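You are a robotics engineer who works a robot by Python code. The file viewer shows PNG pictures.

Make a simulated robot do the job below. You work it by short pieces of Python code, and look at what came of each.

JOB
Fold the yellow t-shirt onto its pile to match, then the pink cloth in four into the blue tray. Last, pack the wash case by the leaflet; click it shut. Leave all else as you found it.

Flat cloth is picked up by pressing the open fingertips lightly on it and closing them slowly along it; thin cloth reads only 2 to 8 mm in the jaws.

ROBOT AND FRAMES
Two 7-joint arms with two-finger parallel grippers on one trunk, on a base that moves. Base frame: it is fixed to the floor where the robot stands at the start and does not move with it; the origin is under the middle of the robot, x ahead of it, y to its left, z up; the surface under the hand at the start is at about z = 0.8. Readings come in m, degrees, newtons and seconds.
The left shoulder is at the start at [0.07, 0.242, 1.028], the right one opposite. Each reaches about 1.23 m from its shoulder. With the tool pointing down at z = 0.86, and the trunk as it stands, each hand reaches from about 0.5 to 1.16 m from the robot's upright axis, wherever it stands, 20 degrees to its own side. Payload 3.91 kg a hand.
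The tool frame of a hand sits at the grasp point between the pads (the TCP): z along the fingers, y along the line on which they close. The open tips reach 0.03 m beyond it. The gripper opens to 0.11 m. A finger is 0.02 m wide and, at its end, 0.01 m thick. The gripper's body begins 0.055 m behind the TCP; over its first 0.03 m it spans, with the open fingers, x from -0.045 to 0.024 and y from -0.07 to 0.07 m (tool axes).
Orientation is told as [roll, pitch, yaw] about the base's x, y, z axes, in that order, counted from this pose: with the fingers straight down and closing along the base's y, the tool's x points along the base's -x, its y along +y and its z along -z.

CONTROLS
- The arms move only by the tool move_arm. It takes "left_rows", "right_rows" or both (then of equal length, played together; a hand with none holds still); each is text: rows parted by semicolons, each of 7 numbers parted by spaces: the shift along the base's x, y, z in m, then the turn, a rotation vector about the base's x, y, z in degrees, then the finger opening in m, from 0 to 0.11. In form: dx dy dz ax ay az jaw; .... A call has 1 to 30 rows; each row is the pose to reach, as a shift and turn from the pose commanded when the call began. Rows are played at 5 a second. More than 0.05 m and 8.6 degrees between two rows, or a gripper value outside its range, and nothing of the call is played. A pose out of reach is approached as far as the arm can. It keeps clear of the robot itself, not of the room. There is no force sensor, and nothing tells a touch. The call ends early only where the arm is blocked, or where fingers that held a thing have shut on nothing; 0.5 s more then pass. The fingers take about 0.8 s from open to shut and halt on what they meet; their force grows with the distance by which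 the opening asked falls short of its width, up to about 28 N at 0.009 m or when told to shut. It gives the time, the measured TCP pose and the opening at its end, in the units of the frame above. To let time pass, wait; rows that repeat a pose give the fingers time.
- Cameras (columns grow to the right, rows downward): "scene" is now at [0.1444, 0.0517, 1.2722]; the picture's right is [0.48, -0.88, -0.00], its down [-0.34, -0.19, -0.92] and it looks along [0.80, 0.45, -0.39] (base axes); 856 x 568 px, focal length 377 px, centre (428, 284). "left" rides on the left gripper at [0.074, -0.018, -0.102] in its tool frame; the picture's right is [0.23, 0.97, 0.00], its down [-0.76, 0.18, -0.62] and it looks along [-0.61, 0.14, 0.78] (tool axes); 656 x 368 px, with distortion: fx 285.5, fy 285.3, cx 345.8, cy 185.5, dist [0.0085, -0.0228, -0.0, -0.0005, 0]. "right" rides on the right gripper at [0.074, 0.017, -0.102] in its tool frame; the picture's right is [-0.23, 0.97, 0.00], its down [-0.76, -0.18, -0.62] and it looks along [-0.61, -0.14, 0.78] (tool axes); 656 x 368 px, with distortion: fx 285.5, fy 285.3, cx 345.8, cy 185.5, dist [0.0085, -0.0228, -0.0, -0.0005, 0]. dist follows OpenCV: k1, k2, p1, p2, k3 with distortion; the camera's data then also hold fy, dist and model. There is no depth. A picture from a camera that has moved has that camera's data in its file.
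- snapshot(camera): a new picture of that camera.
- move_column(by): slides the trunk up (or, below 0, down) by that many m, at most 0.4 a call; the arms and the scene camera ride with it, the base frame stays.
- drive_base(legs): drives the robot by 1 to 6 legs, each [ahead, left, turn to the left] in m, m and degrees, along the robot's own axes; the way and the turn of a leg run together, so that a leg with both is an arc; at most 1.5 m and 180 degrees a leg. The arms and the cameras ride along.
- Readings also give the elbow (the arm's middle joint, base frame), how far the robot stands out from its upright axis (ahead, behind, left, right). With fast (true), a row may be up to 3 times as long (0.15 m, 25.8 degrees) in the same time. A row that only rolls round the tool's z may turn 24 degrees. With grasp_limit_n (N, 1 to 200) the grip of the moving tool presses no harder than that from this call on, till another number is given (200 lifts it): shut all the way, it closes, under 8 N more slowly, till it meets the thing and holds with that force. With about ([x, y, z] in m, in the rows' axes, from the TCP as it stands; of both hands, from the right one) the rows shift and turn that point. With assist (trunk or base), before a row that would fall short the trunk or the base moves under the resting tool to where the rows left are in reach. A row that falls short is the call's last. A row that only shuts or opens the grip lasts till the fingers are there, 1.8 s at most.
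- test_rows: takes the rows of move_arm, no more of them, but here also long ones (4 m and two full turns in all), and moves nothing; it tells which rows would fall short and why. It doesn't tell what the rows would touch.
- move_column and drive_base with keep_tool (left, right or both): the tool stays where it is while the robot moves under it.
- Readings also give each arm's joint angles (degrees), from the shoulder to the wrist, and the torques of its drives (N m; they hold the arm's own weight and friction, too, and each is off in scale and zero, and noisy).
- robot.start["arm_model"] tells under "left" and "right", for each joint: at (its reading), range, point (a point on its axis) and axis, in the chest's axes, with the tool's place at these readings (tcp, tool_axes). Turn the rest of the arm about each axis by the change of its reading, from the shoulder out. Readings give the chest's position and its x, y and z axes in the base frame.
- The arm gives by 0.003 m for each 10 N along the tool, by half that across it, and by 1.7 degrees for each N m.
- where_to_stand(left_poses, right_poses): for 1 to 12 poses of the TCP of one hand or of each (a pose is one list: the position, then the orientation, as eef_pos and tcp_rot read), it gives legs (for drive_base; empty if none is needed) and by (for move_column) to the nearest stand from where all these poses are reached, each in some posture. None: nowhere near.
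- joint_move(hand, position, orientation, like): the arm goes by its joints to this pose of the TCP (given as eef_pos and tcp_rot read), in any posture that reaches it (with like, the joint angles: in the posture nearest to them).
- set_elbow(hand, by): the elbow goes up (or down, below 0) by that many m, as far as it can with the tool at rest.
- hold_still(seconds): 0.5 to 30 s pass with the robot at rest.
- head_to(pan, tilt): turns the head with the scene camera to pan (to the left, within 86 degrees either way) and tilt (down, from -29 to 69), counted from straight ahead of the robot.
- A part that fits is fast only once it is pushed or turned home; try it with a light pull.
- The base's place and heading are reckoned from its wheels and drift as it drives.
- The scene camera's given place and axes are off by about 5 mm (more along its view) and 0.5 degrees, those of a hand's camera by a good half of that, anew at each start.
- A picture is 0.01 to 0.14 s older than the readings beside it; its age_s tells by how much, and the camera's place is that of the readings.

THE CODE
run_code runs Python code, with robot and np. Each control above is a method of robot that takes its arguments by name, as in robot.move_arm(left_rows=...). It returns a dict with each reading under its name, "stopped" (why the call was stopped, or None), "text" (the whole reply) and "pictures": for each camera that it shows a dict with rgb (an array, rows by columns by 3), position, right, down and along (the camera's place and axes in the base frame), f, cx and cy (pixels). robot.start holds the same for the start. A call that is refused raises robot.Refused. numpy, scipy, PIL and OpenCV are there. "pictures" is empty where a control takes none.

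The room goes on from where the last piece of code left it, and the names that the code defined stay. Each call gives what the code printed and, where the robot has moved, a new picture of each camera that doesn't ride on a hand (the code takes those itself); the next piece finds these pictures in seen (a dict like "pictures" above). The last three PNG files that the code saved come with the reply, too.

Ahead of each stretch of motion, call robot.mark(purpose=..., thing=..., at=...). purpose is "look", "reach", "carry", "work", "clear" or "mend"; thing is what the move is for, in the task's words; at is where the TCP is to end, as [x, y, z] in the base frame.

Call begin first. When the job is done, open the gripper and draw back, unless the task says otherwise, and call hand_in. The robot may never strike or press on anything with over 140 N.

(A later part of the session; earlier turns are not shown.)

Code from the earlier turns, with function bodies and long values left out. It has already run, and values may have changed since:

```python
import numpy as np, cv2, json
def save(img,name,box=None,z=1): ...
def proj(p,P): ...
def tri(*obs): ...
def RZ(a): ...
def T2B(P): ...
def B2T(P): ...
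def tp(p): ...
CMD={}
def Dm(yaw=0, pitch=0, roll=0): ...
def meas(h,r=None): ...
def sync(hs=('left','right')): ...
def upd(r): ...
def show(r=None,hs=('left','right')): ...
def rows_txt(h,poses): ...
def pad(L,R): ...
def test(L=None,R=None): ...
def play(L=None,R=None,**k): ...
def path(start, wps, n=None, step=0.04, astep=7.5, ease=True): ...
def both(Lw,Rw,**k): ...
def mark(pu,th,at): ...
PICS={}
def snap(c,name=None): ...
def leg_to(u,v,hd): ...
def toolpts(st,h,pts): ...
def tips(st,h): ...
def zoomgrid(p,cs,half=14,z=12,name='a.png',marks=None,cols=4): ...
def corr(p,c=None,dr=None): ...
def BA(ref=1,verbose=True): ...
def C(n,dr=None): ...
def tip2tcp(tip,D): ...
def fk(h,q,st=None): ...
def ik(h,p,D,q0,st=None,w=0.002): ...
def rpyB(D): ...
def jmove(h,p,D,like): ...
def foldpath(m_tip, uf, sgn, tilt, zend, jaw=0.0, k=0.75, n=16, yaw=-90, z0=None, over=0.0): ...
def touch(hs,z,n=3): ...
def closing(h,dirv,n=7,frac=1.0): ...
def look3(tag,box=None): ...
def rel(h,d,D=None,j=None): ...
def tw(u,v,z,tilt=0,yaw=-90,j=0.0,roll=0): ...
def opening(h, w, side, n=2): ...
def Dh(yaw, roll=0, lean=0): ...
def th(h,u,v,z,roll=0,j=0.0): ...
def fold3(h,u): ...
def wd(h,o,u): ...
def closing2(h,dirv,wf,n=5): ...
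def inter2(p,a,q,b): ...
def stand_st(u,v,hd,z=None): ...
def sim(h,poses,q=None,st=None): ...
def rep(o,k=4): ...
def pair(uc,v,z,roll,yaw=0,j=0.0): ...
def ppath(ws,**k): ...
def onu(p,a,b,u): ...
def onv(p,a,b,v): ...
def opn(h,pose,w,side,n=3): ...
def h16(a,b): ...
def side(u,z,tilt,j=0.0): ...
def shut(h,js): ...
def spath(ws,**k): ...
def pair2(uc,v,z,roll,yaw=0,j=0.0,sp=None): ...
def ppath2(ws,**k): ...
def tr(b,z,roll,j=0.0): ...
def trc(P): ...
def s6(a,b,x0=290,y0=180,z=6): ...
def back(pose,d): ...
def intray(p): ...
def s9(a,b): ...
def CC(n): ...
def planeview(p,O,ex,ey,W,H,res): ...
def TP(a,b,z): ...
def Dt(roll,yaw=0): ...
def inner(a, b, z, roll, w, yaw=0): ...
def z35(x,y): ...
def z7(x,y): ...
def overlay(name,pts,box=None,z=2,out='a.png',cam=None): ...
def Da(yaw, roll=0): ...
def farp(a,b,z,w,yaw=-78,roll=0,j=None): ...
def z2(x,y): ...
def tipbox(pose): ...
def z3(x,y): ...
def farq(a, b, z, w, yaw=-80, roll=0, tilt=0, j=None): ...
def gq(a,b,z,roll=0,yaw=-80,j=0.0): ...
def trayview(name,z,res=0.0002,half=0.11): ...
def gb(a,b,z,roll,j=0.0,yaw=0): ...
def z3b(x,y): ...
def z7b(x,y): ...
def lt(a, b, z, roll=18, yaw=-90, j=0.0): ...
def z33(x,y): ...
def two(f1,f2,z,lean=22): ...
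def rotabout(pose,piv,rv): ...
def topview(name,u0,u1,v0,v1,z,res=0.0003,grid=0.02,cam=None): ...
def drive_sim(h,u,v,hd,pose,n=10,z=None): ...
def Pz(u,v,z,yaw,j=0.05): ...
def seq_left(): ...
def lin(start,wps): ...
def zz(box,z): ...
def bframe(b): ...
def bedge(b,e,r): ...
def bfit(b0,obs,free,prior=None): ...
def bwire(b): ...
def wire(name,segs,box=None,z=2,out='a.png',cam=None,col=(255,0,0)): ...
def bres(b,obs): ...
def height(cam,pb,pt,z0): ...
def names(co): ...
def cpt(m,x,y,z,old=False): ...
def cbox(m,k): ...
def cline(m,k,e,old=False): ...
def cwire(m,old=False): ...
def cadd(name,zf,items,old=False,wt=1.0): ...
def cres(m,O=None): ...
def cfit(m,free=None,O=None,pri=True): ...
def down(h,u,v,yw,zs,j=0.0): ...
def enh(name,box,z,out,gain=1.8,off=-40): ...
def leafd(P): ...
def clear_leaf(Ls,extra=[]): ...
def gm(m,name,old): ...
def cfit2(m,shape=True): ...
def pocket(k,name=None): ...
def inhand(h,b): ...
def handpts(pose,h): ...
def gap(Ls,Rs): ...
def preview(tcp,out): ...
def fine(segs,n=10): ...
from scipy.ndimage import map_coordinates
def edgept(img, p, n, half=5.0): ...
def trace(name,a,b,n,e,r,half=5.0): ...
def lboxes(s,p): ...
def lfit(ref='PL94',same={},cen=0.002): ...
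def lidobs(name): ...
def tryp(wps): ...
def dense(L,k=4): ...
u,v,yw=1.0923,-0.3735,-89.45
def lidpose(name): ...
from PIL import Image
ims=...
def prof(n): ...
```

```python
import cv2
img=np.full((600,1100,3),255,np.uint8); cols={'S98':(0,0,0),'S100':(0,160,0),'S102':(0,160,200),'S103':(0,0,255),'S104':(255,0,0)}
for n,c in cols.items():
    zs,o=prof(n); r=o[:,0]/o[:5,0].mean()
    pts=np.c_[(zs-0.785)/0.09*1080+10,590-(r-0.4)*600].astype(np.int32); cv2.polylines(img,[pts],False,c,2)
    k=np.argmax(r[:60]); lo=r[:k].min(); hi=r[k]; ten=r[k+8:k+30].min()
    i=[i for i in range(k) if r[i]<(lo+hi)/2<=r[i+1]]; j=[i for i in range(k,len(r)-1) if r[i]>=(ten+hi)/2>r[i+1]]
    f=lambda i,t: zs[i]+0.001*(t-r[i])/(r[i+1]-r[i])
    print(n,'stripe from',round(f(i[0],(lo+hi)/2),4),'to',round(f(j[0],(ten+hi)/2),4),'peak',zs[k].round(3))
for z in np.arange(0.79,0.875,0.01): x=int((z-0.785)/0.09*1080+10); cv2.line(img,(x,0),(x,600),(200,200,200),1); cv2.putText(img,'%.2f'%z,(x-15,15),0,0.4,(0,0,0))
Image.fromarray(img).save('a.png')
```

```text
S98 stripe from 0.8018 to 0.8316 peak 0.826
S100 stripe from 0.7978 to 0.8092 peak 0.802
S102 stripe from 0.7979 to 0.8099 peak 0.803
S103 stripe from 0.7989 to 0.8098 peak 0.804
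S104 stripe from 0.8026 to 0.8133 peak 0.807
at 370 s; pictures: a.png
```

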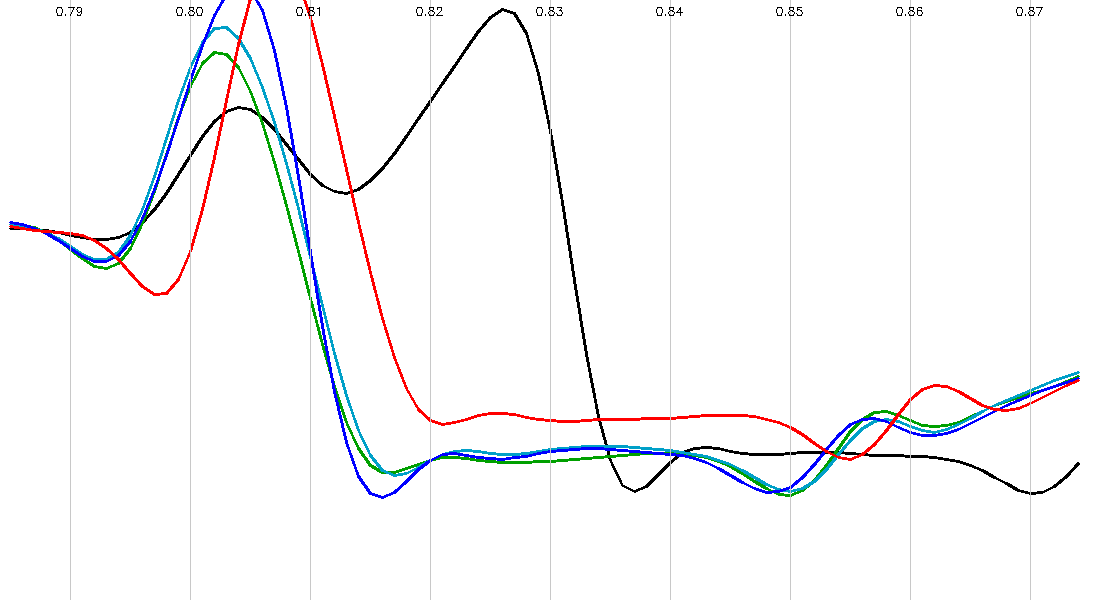

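```python
mark('carry','wash case',(1.0925,-0.373,0.8825))
play(down('left',u,v,yw,[0.887,0.884,0.882]),None); show(hs=['left'])
mark('clear','wash case',(1.06,-0.365,0.96))
play([Pz(u,v,0.8828,yw,0.045)],None)
play([Pz(u,v,0.895,yw,0.045),Pz(u,v,0.92,yw,0.05),Pz(u-0.012,v+0.003,0.945,yw,0.055),Pz(1.06,-0.365,0.96,yw,0.06)],None); show(hs=['left'])
snap('left','PL105'); snap('scene','S105')
save(PICS['PL105']['rgb'],'a.png',None,1.5); save(PICS['S105']['rgb'],'b.png',(390,190,540,290),8)
```

```text
t 370.7 stopped None base [0.2009, 0.1284, -11.7] chest [0.2147, 0.1231, 1.2262]
left p [ 1.093  -0.3732  0.8827] err mm [0.7 0.3 0.7] rpy [  0.1   0.  -89.7] dang 0.3 jaw 0.0156
   q [87.0, -2.4, -105.1, 44.5, 98.2, -76.8, -23.4] tq [93.84, -3.68, 17.46, -5.29, 0.29, -0.35, 0.02] elbow [0.851 0.065 1.189]
t 372.8 stopped None base [0.2009, 0.1284, -11.7] chest [0.2134, 0.1238, 1.2266]
left p [ 1.0599 -0.3645  0.9603] err mm [-0.1  0.5  0.3] rpy [  0.1   0.2 -89.6] dang 0.3 jaw 0.0597
   q [92.7, 1.7, -104.3, 55.9, 99.7, -79.5, -16.7] tq [84.24, -0.66, 18.43, -5.76, 0.26, -0.01, 0.0] elbow [0.868 0.101 1.243]
at 373 s; pictures: scene, a.png, b.png
```

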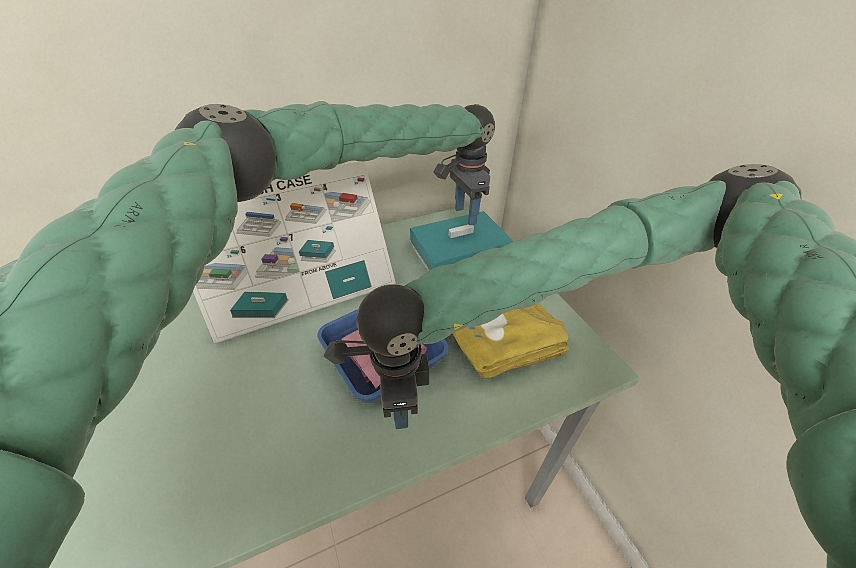

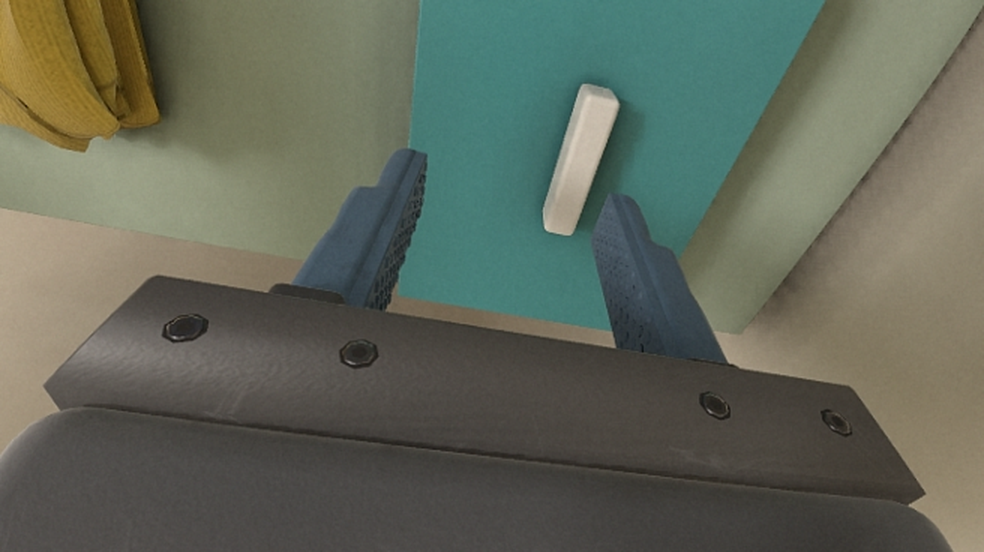

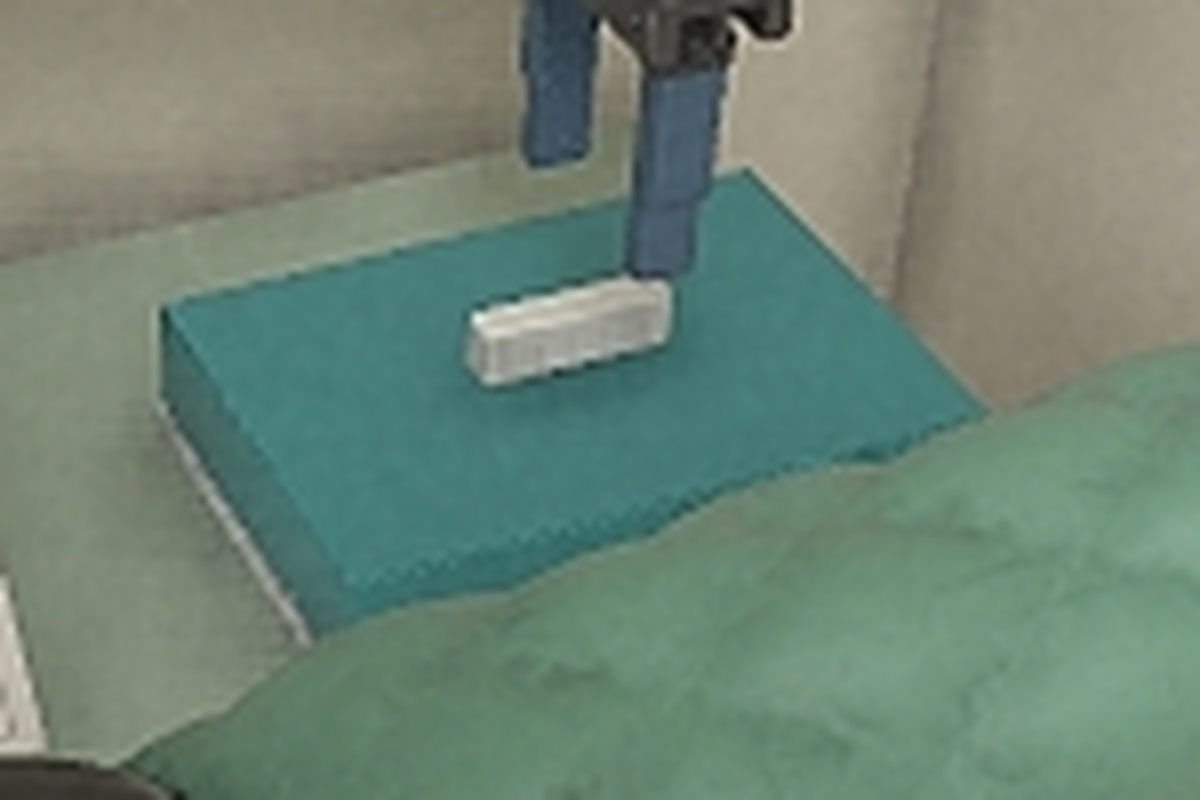

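```python
L=path(CMD['left'],[Pz(0.975,-0.28,1.0,-89.5,0.07),Pz(0.925,-0.08,1.025,-89.5,0.08),Pz(0.89,0.08,1.03,-89.5,0.08)])
R=path(CMD['right'],[Pz(0.645,-0.045,0.965,-105,0.08)],n=len(L))
print(len(L),len(R),min(clear_leaf(L)),min(gap(L,R)))
rep(sim('left',L)); rep(sim('right',R))
if test(L,R) and min(gap(L,R))>0.07:
    mark('clear','wash case',(0.89,0.08,1.03))
    play(L,R); show()
    snap('left','PL106'); snap('right','PR106'); snap('scene','S106')
    save(PICS['PL106']['rgb'],'a.png',None,2); save(PICS['S106']['rgb'],'b.png',(140,140,660,440),2.6); save(PICS['PR106']['rgb'],'c.png',None,1.5)
```

```text
15 15 0.122 0.114
   [  93.    4. -104.   61.  100.  -79.  -14.] 0.0 [0.878 0.113 1.25 ]
   [  98.   15. -104.   84.   99.  -78.   -3.] 0.0 [0.9   0.217 1.293]
   [ 102.   34. -106.  107.   97.  -78.    1.] 0.0 [0.893 0.394 1.319]
   [ 105.   49. -108.  120.   95.  -79.   -0.] 0.0 [0.849 0.528 1.317]
   [ 106.   54. -109.  123.   94.  -80.   -2.] 0.0 [0.828 0.57  1.312]
   [  86.   28. -103.  134. -103.   82.   12.] 0.0 [ 0.59  -0.537  1.178]
   [  87.   28. -102.  135. -102.   83.   13.] 0.0 [ 0.59  -0.538  1.187]
   [  88.   28. -100.  136.  -99.   84.   13.] 0.0 [ 0.59  -0.539  1.2  ]
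   [ 89.  28. -99. 136. -97.  84.  13.] 0.0 [ 0.589 -0.54   1.211]
   [ 90.  28. -99. 136. -97.  84.  13.] 0.0 [ 0.589 -0.54   1.214]
test: every row is in reach
t 377.0 stopped None base [0.2009, 0.1284, -11.7] chest [0.2121, 0.128, 1.2271]
left p [0.8906 0.0816 1.0304] err mm [0.6 1.6 0.4] rpy [  0.1   0.1 -89.5] dang 0.1 jaw 0.0794
   q [105.8, 53.2, -108.8, 123.5, 94.0, -79.8, -1.2] tq [54.76, -11.18, 18.96, -2.62, 0.34, -0.22, -0.02] elbow [0.827 0.574 1.312]
right p [ 0.6454 -0.0437  0.9656] err mm [0.4 1.3 0.6] rpy [-1.00e-01 -2.00e-01 -1.05e+02] dang 0.2 jaw 0.0787
   q [89.3, 29.0, -98.9, 136.7, -97.6, 84.3, 13.3] tq [38.65, 1.24, 12.8, 1.79, 0.3, -0.07, -0.12] elbow [ 0.583 -0.537  1.216]
at 377 s; pictures: scene, a.png, b.png, c.png
```

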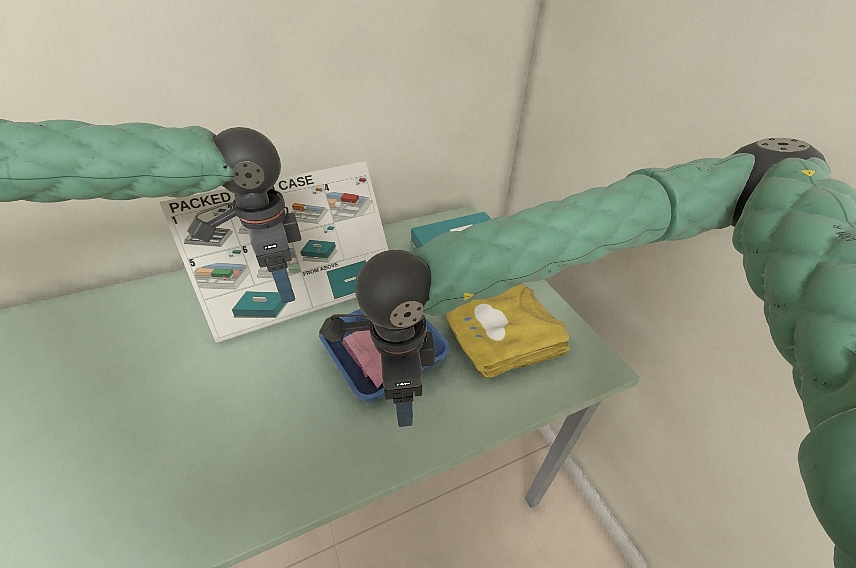

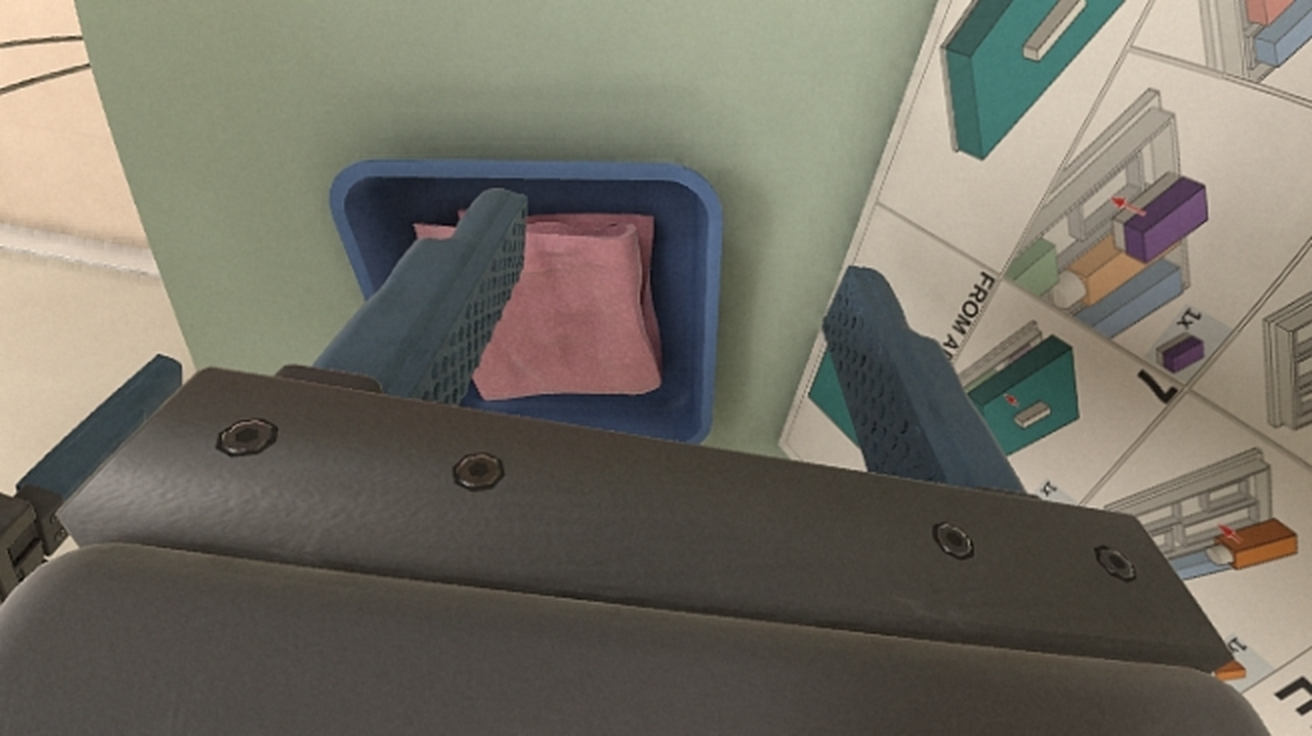

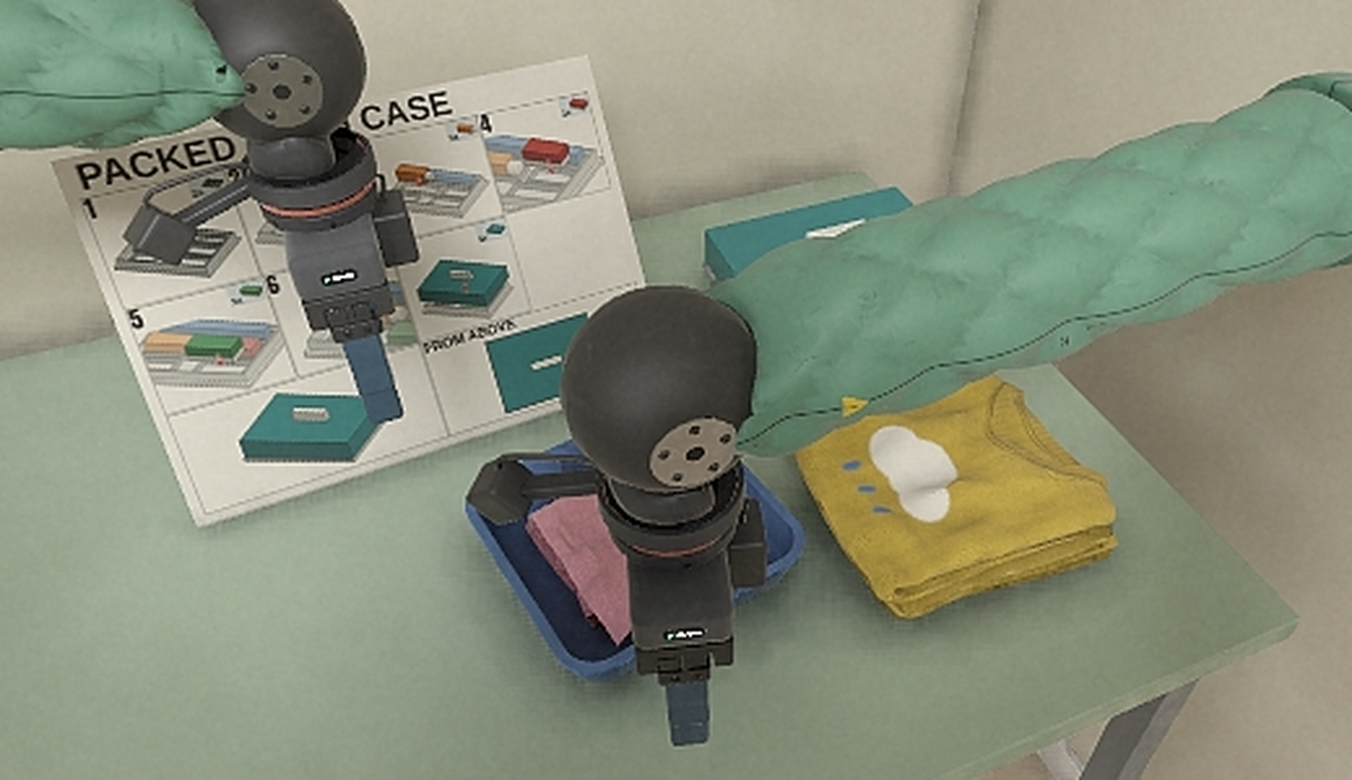

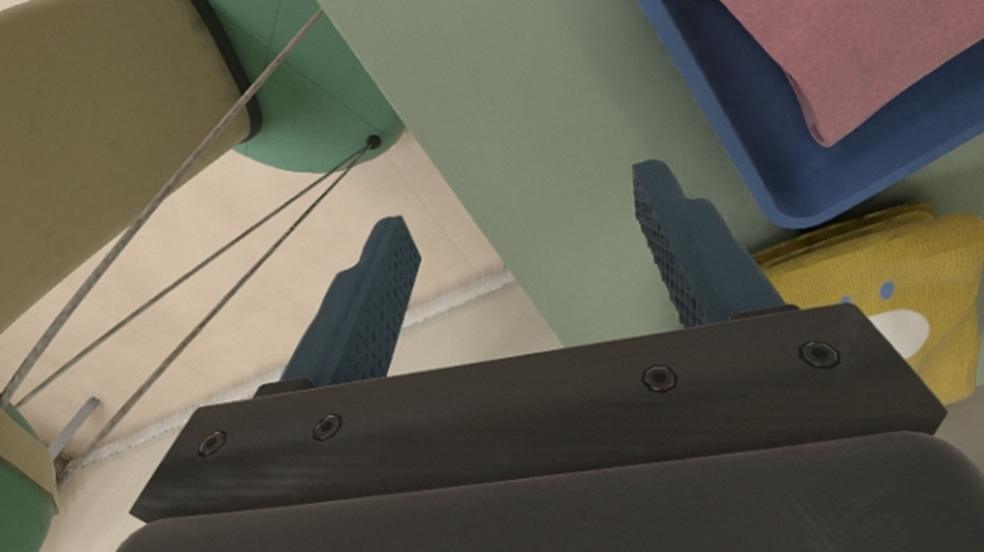

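Request:
hand_in()

```text
Handed in.
```

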